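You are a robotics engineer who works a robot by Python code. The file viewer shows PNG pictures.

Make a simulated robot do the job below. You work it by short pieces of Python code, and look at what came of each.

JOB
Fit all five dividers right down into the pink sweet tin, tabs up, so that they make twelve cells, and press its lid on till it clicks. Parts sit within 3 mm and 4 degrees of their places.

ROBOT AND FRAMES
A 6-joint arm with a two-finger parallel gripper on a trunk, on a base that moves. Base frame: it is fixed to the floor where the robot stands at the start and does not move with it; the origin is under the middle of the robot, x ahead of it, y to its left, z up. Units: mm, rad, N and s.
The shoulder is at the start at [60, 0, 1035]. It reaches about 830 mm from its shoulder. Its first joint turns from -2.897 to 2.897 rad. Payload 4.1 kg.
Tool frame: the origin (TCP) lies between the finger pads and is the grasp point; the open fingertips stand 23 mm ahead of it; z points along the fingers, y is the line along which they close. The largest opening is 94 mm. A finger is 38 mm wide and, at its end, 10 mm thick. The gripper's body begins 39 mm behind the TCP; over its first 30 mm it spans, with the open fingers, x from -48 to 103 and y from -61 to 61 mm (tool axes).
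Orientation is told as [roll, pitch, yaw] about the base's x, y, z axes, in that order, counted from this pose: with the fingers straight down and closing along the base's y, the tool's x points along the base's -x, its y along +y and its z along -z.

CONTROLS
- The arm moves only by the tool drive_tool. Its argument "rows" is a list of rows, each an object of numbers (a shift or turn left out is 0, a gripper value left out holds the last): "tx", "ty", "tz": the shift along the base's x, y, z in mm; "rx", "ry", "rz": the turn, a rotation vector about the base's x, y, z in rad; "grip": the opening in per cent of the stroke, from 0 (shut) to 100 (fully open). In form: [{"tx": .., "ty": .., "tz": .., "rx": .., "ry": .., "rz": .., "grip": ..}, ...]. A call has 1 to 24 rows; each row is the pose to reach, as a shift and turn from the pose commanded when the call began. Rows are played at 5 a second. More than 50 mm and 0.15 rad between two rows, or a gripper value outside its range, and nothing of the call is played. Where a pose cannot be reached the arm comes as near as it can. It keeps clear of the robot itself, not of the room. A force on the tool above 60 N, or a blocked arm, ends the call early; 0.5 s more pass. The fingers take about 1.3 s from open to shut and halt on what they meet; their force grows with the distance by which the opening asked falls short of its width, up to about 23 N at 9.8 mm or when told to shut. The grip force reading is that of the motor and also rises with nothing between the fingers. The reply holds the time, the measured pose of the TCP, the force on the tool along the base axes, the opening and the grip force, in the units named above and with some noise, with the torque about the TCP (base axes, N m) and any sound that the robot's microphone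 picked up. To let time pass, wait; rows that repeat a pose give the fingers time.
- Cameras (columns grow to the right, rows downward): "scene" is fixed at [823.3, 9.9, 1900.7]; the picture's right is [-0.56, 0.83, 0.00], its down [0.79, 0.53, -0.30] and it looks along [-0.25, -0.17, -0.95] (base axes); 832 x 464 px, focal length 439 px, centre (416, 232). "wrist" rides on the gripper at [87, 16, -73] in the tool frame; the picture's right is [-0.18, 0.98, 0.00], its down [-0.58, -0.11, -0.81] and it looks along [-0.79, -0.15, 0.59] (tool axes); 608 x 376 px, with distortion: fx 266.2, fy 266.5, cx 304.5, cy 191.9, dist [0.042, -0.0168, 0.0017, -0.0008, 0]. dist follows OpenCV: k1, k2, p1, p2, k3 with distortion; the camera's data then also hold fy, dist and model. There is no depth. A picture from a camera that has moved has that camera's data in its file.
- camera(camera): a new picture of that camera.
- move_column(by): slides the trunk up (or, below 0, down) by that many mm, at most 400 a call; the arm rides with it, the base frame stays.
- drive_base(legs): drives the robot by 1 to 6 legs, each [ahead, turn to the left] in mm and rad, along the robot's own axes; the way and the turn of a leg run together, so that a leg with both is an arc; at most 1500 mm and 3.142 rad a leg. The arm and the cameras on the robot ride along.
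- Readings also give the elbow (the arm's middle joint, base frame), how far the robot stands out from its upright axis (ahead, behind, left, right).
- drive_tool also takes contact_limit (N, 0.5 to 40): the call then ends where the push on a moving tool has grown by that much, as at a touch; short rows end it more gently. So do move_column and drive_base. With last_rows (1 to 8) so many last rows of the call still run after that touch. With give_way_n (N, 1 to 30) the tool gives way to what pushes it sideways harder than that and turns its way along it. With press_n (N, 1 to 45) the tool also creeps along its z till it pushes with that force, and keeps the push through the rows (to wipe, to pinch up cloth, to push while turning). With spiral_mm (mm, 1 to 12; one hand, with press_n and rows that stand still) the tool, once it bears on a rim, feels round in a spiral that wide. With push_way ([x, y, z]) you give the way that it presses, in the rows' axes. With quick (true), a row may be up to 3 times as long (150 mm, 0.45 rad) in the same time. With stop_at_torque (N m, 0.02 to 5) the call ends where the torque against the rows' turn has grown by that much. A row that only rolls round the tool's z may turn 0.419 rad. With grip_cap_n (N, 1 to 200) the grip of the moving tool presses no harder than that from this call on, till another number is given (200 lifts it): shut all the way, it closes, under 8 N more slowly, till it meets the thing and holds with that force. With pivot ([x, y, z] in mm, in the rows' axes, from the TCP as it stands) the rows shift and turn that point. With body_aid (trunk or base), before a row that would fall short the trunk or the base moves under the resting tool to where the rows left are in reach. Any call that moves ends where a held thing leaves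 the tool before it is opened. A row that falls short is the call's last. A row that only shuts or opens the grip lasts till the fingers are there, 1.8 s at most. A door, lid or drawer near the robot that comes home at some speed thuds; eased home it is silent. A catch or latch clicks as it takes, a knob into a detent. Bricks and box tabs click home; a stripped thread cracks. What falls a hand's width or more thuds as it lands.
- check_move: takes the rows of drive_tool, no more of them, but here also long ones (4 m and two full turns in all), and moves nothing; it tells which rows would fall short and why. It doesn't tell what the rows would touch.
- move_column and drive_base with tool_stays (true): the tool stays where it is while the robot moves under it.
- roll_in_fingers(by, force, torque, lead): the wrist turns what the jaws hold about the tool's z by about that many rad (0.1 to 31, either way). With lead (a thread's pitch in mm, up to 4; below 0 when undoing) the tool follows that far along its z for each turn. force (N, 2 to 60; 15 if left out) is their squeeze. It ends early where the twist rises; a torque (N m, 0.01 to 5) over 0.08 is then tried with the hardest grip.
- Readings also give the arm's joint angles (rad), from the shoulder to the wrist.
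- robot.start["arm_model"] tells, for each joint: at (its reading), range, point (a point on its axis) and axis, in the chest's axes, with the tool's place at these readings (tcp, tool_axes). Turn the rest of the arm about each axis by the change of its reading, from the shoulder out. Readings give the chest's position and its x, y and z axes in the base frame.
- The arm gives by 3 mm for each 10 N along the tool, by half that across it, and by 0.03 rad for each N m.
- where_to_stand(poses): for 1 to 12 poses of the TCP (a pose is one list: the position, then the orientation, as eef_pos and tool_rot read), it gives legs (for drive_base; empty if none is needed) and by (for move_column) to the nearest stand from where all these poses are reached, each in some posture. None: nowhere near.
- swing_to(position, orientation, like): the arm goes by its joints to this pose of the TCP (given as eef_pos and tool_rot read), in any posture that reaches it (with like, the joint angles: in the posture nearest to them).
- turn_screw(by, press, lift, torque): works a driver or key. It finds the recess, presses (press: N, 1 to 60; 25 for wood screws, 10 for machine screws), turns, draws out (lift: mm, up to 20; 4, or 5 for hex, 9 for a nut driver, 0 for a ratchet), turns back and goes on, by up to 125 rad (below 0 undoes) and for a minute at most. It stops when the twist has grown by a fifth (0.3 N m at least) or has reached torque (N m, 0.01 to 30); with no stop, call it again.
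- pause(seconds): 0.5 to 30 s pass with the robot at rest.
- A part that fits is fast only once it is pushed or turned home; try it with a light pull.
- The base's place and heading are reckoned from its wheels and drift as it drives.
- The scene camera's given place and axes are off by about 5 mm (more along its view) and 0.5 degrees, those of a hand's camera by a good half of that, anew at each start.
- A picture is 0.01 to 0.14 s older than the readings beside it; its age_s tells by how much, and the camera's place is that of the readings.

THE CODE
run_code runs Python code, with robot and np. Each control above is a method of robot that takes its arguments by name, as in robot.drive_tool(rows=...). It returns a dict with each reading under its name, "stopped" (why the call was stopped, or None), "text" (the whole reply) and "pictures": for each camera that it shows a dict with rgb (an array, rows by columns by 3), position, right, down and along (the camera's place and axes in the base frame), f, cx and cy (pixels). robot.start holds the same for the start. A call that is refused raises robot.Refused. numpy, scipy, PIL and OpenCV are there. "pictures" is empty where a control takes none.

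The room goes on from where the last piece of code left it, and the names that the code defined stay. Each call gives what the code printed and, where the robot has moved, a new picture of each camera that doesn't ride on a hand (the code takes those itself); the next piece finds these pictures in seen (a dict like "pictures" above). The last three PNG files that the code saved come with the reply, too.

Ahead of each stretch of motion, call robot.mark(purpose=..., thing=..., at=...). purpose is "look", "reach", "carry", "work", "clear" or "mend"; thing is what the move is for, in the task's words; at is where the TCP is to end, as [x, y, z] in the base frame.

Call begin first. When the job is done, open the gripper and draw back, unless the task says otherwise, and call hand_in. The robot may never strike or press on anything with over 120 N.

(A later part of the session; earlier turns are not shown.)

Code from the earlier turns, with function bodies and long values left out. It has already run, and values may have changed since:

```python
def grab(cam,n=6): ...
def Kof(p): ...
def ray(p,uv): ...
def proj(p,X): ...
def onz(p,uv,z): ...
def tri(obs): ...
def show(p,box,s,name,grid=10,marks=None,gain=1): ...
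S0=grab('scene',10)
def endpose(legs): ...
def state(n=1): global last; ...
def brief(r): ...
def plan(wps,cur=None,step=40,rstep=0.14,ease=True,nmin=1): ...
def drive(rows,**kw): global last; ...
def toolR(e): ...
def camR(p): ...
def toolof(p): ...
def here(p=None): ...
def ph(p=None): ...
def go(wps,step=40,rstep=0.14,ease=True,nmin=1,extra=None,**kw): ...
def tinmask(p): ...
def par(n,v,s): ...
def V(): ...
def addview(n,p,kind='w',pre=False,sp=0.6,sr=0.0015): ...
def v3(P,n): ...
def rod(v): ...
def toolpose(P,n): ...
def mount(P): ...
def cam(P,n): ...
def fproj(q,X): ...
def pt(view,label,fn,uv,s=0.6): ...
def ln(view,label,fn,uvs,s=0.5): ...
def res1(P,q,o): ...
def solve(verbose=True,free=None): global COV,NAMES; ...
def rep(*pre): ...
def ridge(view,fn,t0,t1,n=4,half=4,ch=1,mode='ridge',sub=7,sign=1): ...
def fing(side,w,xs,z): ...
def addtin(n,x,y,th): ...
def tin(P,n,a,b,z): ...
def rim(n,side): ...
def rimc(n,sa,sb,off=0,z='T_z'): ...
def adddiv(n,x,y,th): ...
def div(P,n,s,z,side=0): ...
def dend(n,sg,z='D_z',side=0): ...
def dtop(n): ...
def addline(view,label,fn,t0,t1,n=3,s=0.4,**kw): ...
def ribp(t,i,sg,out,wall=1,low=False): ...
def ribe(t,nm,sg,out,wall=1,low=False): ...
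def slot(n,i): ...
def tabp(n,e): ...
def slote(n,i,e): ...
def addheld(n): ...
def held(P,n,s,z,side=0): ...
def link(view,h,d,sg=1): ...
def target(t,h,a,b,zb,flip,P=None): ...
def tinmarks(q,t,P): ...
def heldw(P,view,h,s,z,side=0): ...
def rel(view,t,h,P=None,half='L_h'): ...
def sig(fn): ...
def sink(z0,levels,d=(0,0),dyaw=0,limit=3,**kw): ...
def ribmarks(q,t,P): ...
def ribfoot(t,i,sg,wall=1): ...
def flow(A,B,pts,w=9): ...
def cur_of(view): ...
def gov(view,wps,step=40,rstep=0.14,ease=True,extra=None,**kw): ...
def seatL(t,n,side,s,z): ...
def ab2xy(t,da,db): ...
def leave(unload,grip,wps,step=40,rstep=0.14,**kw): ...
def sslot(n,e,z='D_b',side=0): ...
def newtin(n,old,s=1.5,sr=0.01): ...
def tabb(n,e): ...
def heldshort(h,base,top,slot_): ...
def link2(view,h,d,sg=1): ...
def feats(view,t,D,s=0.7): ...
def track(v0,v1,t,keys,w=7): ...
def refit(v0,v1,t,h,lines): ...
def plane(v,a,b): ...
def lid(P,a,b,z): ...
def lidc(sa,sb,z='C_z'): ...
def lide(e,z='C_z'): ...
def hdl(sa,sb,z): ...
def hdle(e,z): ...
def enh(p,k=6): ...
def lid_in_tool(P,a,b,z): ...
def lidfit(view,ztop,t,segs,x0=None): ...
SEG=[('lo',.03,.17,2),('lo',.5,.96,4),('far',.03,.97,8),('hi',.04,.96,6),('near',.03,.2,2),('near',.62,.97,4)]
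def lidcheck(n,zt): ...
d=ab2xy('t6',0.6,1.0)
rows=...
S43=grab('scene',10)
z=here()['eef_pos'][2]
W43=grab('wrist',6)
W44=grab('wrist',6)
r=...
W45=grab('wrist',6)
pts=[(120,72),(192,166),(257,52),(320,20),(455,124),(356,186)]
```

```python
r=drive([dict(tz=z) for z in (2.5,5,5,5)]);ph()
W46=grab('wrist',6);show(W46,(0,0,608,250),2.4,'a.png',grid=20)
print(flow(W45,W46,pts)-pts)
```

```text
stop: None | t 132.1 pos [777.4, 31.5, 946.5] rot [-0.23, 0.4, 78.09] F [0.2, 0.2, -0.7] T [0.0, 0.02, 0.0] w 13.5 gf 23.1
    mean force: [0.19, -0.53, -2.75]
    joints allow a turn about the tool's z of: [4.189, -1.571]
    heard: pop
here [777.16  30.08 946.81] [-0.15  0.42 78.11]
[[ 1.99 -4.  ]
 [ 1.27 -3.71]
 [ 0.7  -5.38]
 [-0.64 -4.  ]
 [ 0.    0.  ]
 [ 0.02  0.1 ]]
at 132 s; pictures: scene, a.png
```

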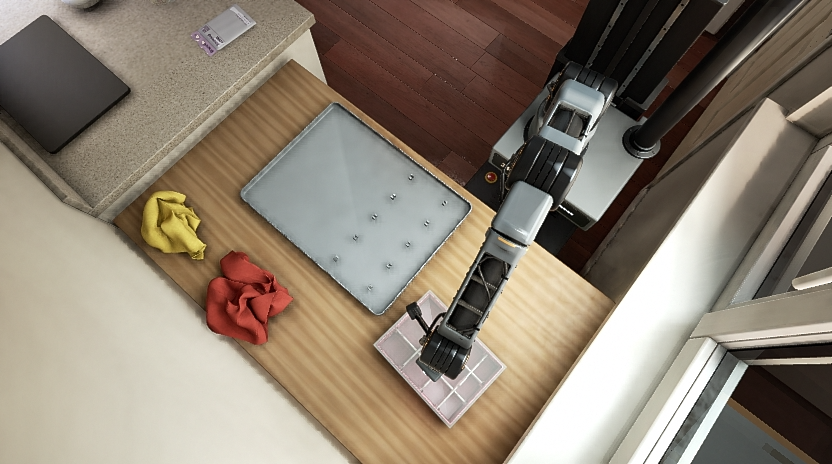

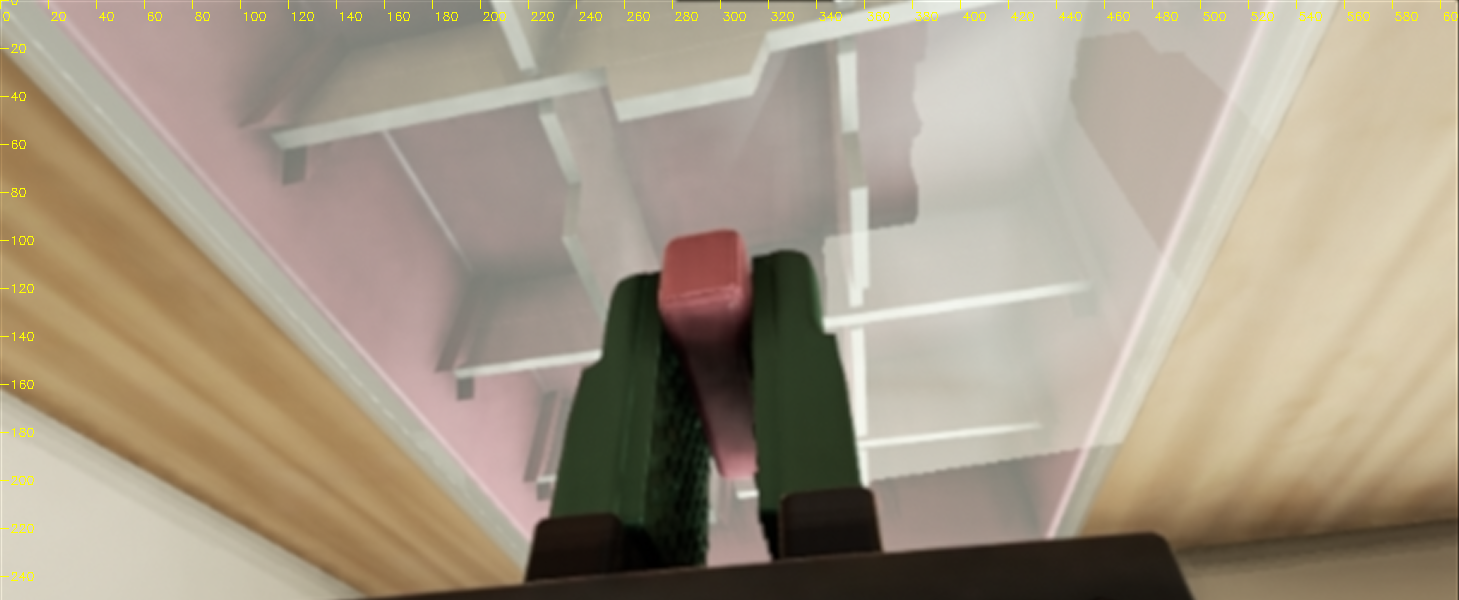

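```python
robot.mark(purpose='mend',thing='lid',at=[777,31,943])
r=drive([dict(tz=0.)]*12,press_n=38);ph()
W47=grab('wrist',6);show(W47,(0,0,608,250),2.4,'a.png',grid=20)
print(flow(W44,W47,pts)-pts)
```

```text
stop: None | t 134.6 pos [775.9, 30.5, 944.1] rot [-0.69, 0.06, 78.09] F [-5.4, -0.3, 36.7] T [-0.03, 0.29, -0.02] w 13.5 gf 23.1
    mean force: [-3.95, -0.8, 29.34]
    joints allow a turn about the tool's z of: [4.189, -1.571]
    heard: snap
here [777.2   30.8  944.32] [-0.57  0.09 78.16]
[[-0.08 -0.17]
 [-0.03 -0.09]
 [-0.14 -0.18]
 [-0.79  0.37]
 [ 0.    0.  ]
 [ 0.05 -0.14]]
at 135 s; pictures: scene, a.png
```

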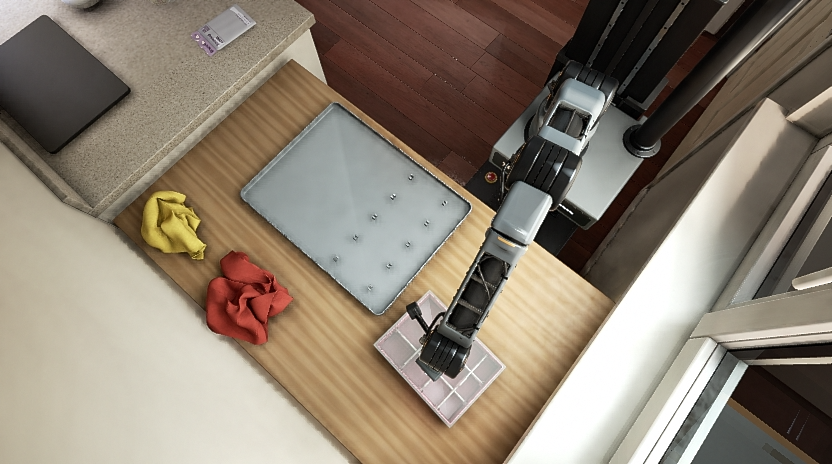

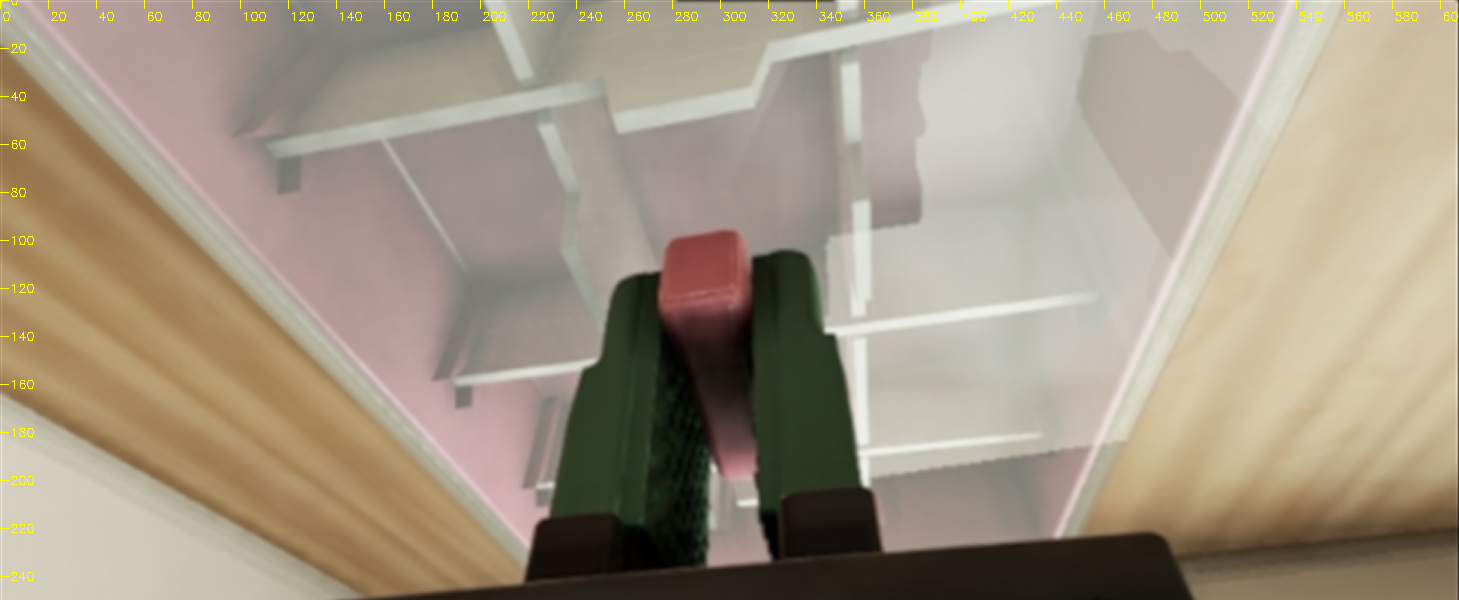

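```python
robot.mark(purpose='clear',thing='lid',at=[650,-20,1060])
r=drive([dict(tz=z) for z in (6,12,16.5)]+[dict(tz=16.5,grip=36)]);ph()
if r['gripper_width']>25:
    h=here()['eef_pos']
    go([([h[0],h[1],985],78.2,60),([740,20,1035],78.2,100),([640,-30,1060],78.2,100)],step=32)
W48=grab('wrist',8);S48=grab('scene',14);addview('W48',W48,sp=1.2);addview('S48',S48,'s')
show(W48,(0,0,330,260),4.2,'a.png',grid=20);show(S48,(365,280,515,435),7,'b.png')
```

```text
stop: None | t 136.1 pos [776.9, 30.0, 943.3] rot [-0.4, 0.23, 77.92] F [2.1, -1.4, 3.4] T [0.12, 0.02, -0.04] w 32.9 gf 0.0
    joints allow a turn about the tool's z of: [4.189, -1.571]
here [777.64  29.31 942.28] [-0.36  0.21 78.  ]
stop: None | t 138.4 pos [640.5, -27.7, 1056.2] rot [-0.11, -0.11, 78.5] F [-0.7, 0.1, -0.3] T [-0.01, -0.04, -0.05] w 93.9 gf 0.2
    joints allow a turn about the tool's z of: [4.363, -1.571]
here [ 640.17  -29.37 1056.81] [-0.09 -0.12 78.57]
at 138 s; pictures: scene, a.png, b.png
```

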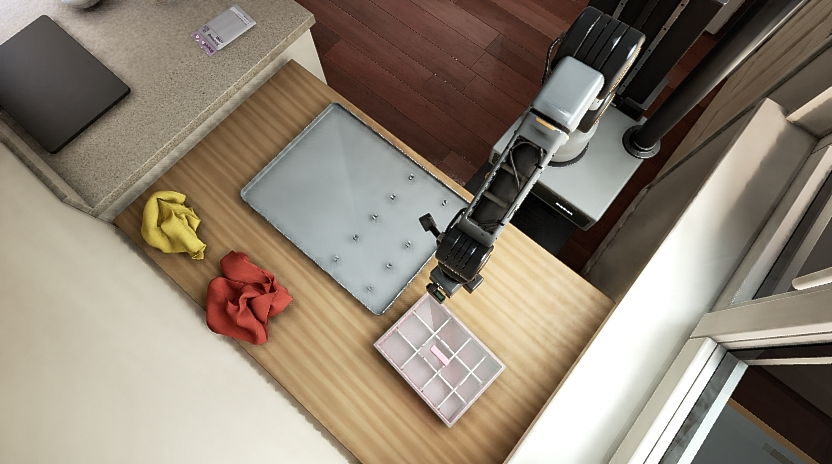

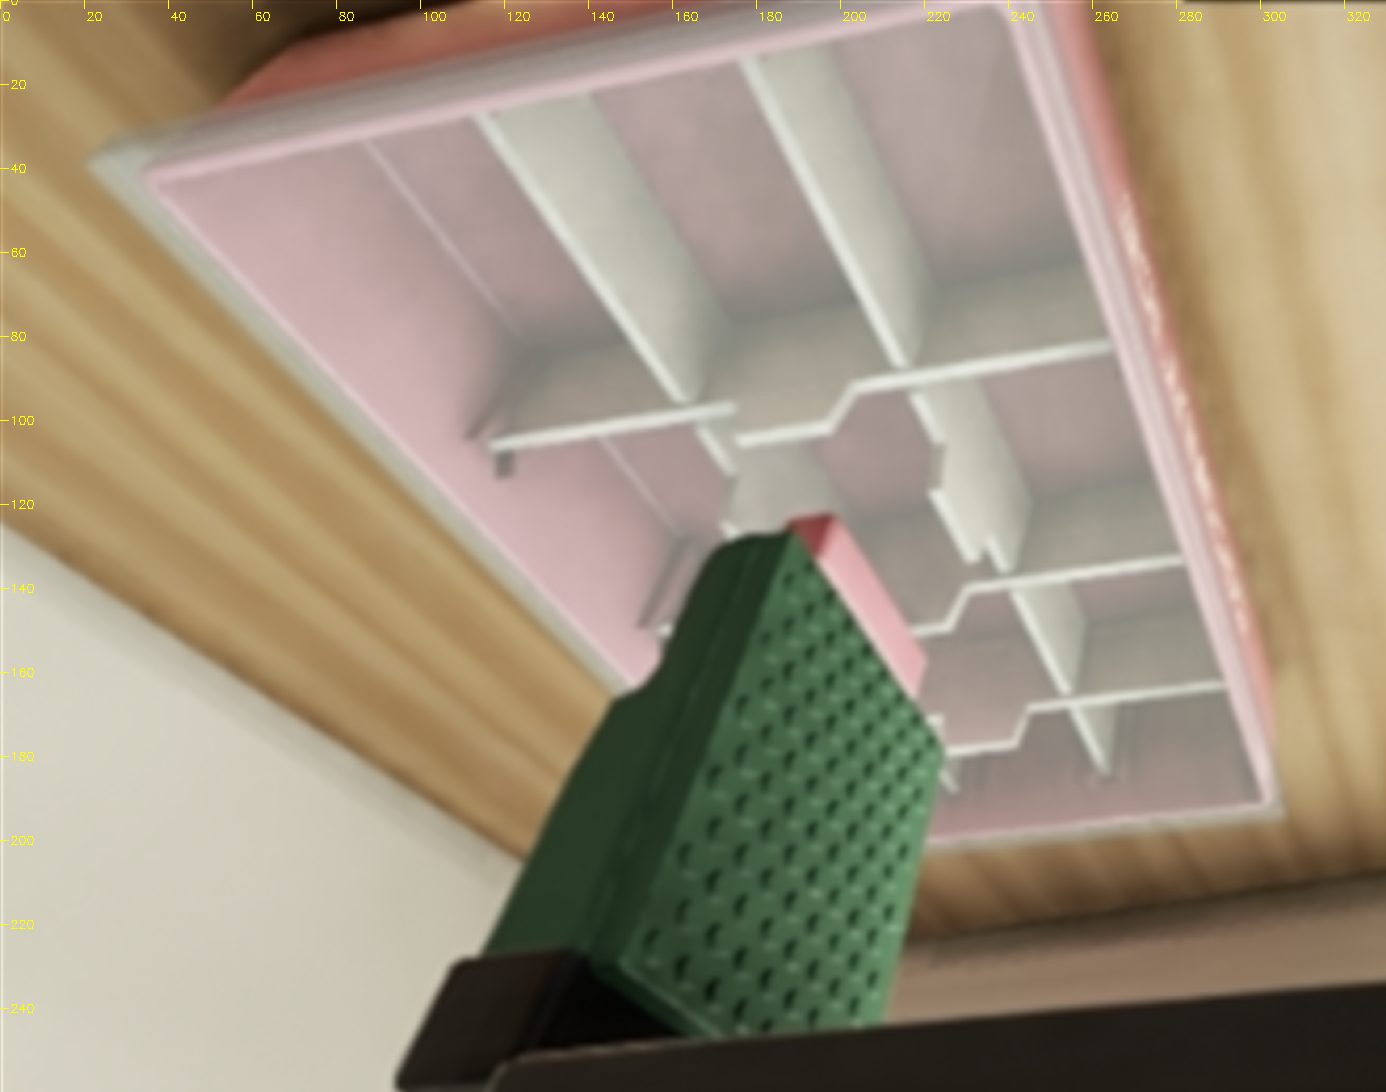

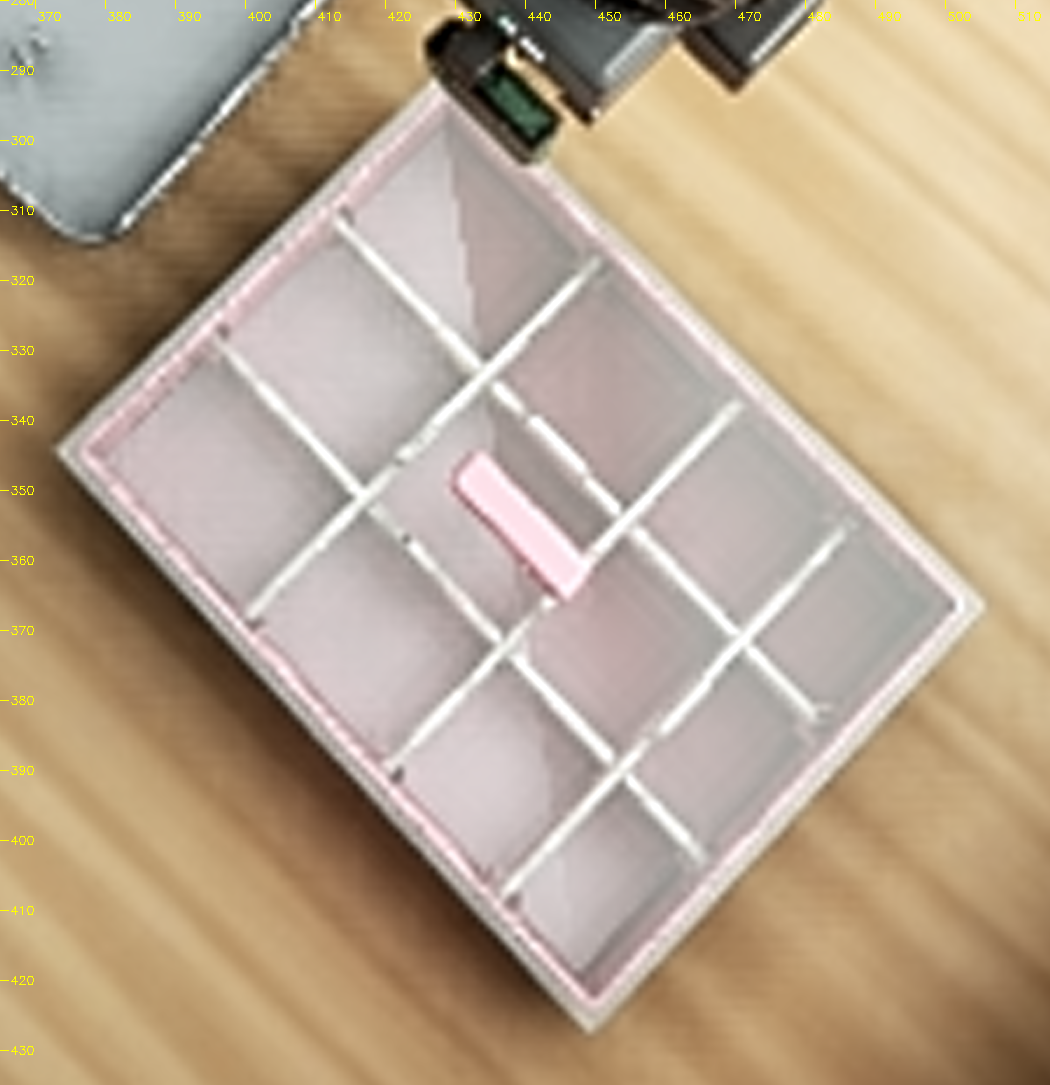

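```python
newtin('t7','t6')
for side,a,b in (('lo',.1,.94),('far',.06,.94),('near',.3,.94),('hi',.06,.94)): addline('S48',side,rim('t7',side),a,b,n=4,half=1.2,s=0.5)
solve(False,free=lambda k:k.startswith('t7'));P=V()
lidfit('S48',919.5,'t7',[('lo',.1,.96,5),('far',.03,.97,8),('hi',.04,.96,6),('near',.3,.97,6)])
q=cam(P,'S48');c,s=np.cos(P['t7_th']),np.sin(P['t7_th'])
def ab(X): d=X[:,:2]-[P['t7_x'],P['t7_y']];return d@[c,s],d@[s,-c]
for b in (-1,1):
    o=[ab(onz(q,ridge('S48',lambda P:[tin(P,'t7',-105,b*P['R_b'],897),tin(P,'t7',105,b*P['R_b'],897)],t0,t1,1,half=2),897))[1][0]-b*P['R_b'] for t0,t1 in ((.05,.25),(.87,.97))];print('long',b,np.round(o,1))
for i in (1,2,3):
    o=[ab(onz(q,ridge('S48',lambda P:[tin(P,'t7',P['R_%d'%i],-78,897),tin(P,'t7',P['R_%d'%i],78,897)],t0,t1,1,half=2),897))[0][0]-P['R_%d'%i] for t0,t1 in ((.05,.28),(.72,.95))];print('short',i,np.round(o,1))
print('tin moved',np.hypot(P['t7_x']-P['t0_x'],P['t7_y']-P['t0_y']))
print('others px',flow(S0,S48,[(335,103),(241,194),(378,313),(170,225),(245,300),(129,90),(225,30)])-[(335,103),(241,194),(378,313),(170,225),(245,300),(129,90),(225,30)])
```

```text
chi2 362.6 dof 1048
lid: da -0.37 db 0.72 dth -0.24  half 116.57 86.59 rms 0.11
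long -1 [-0.2  0.9]
long 1 [-0.   1.3]
short 1 [ 0.  -0.4]
short 2 [0.6 0.4]
short 3 [1.  0.6]
tin moved 92.71465590441088
others px [[ 0.04  0.04]
 [ 0.32 -0.11]
 [ 1.11 22.63]
 [ 0.24  0.04]
 [ 0.06 -0.02]
 [ 0.07  0.02]
 [-0.01 -0.02]]
at 138 s; pictures: none, as the robot has not moved
```

Request:
hand_in()

```text
Handed in.
```

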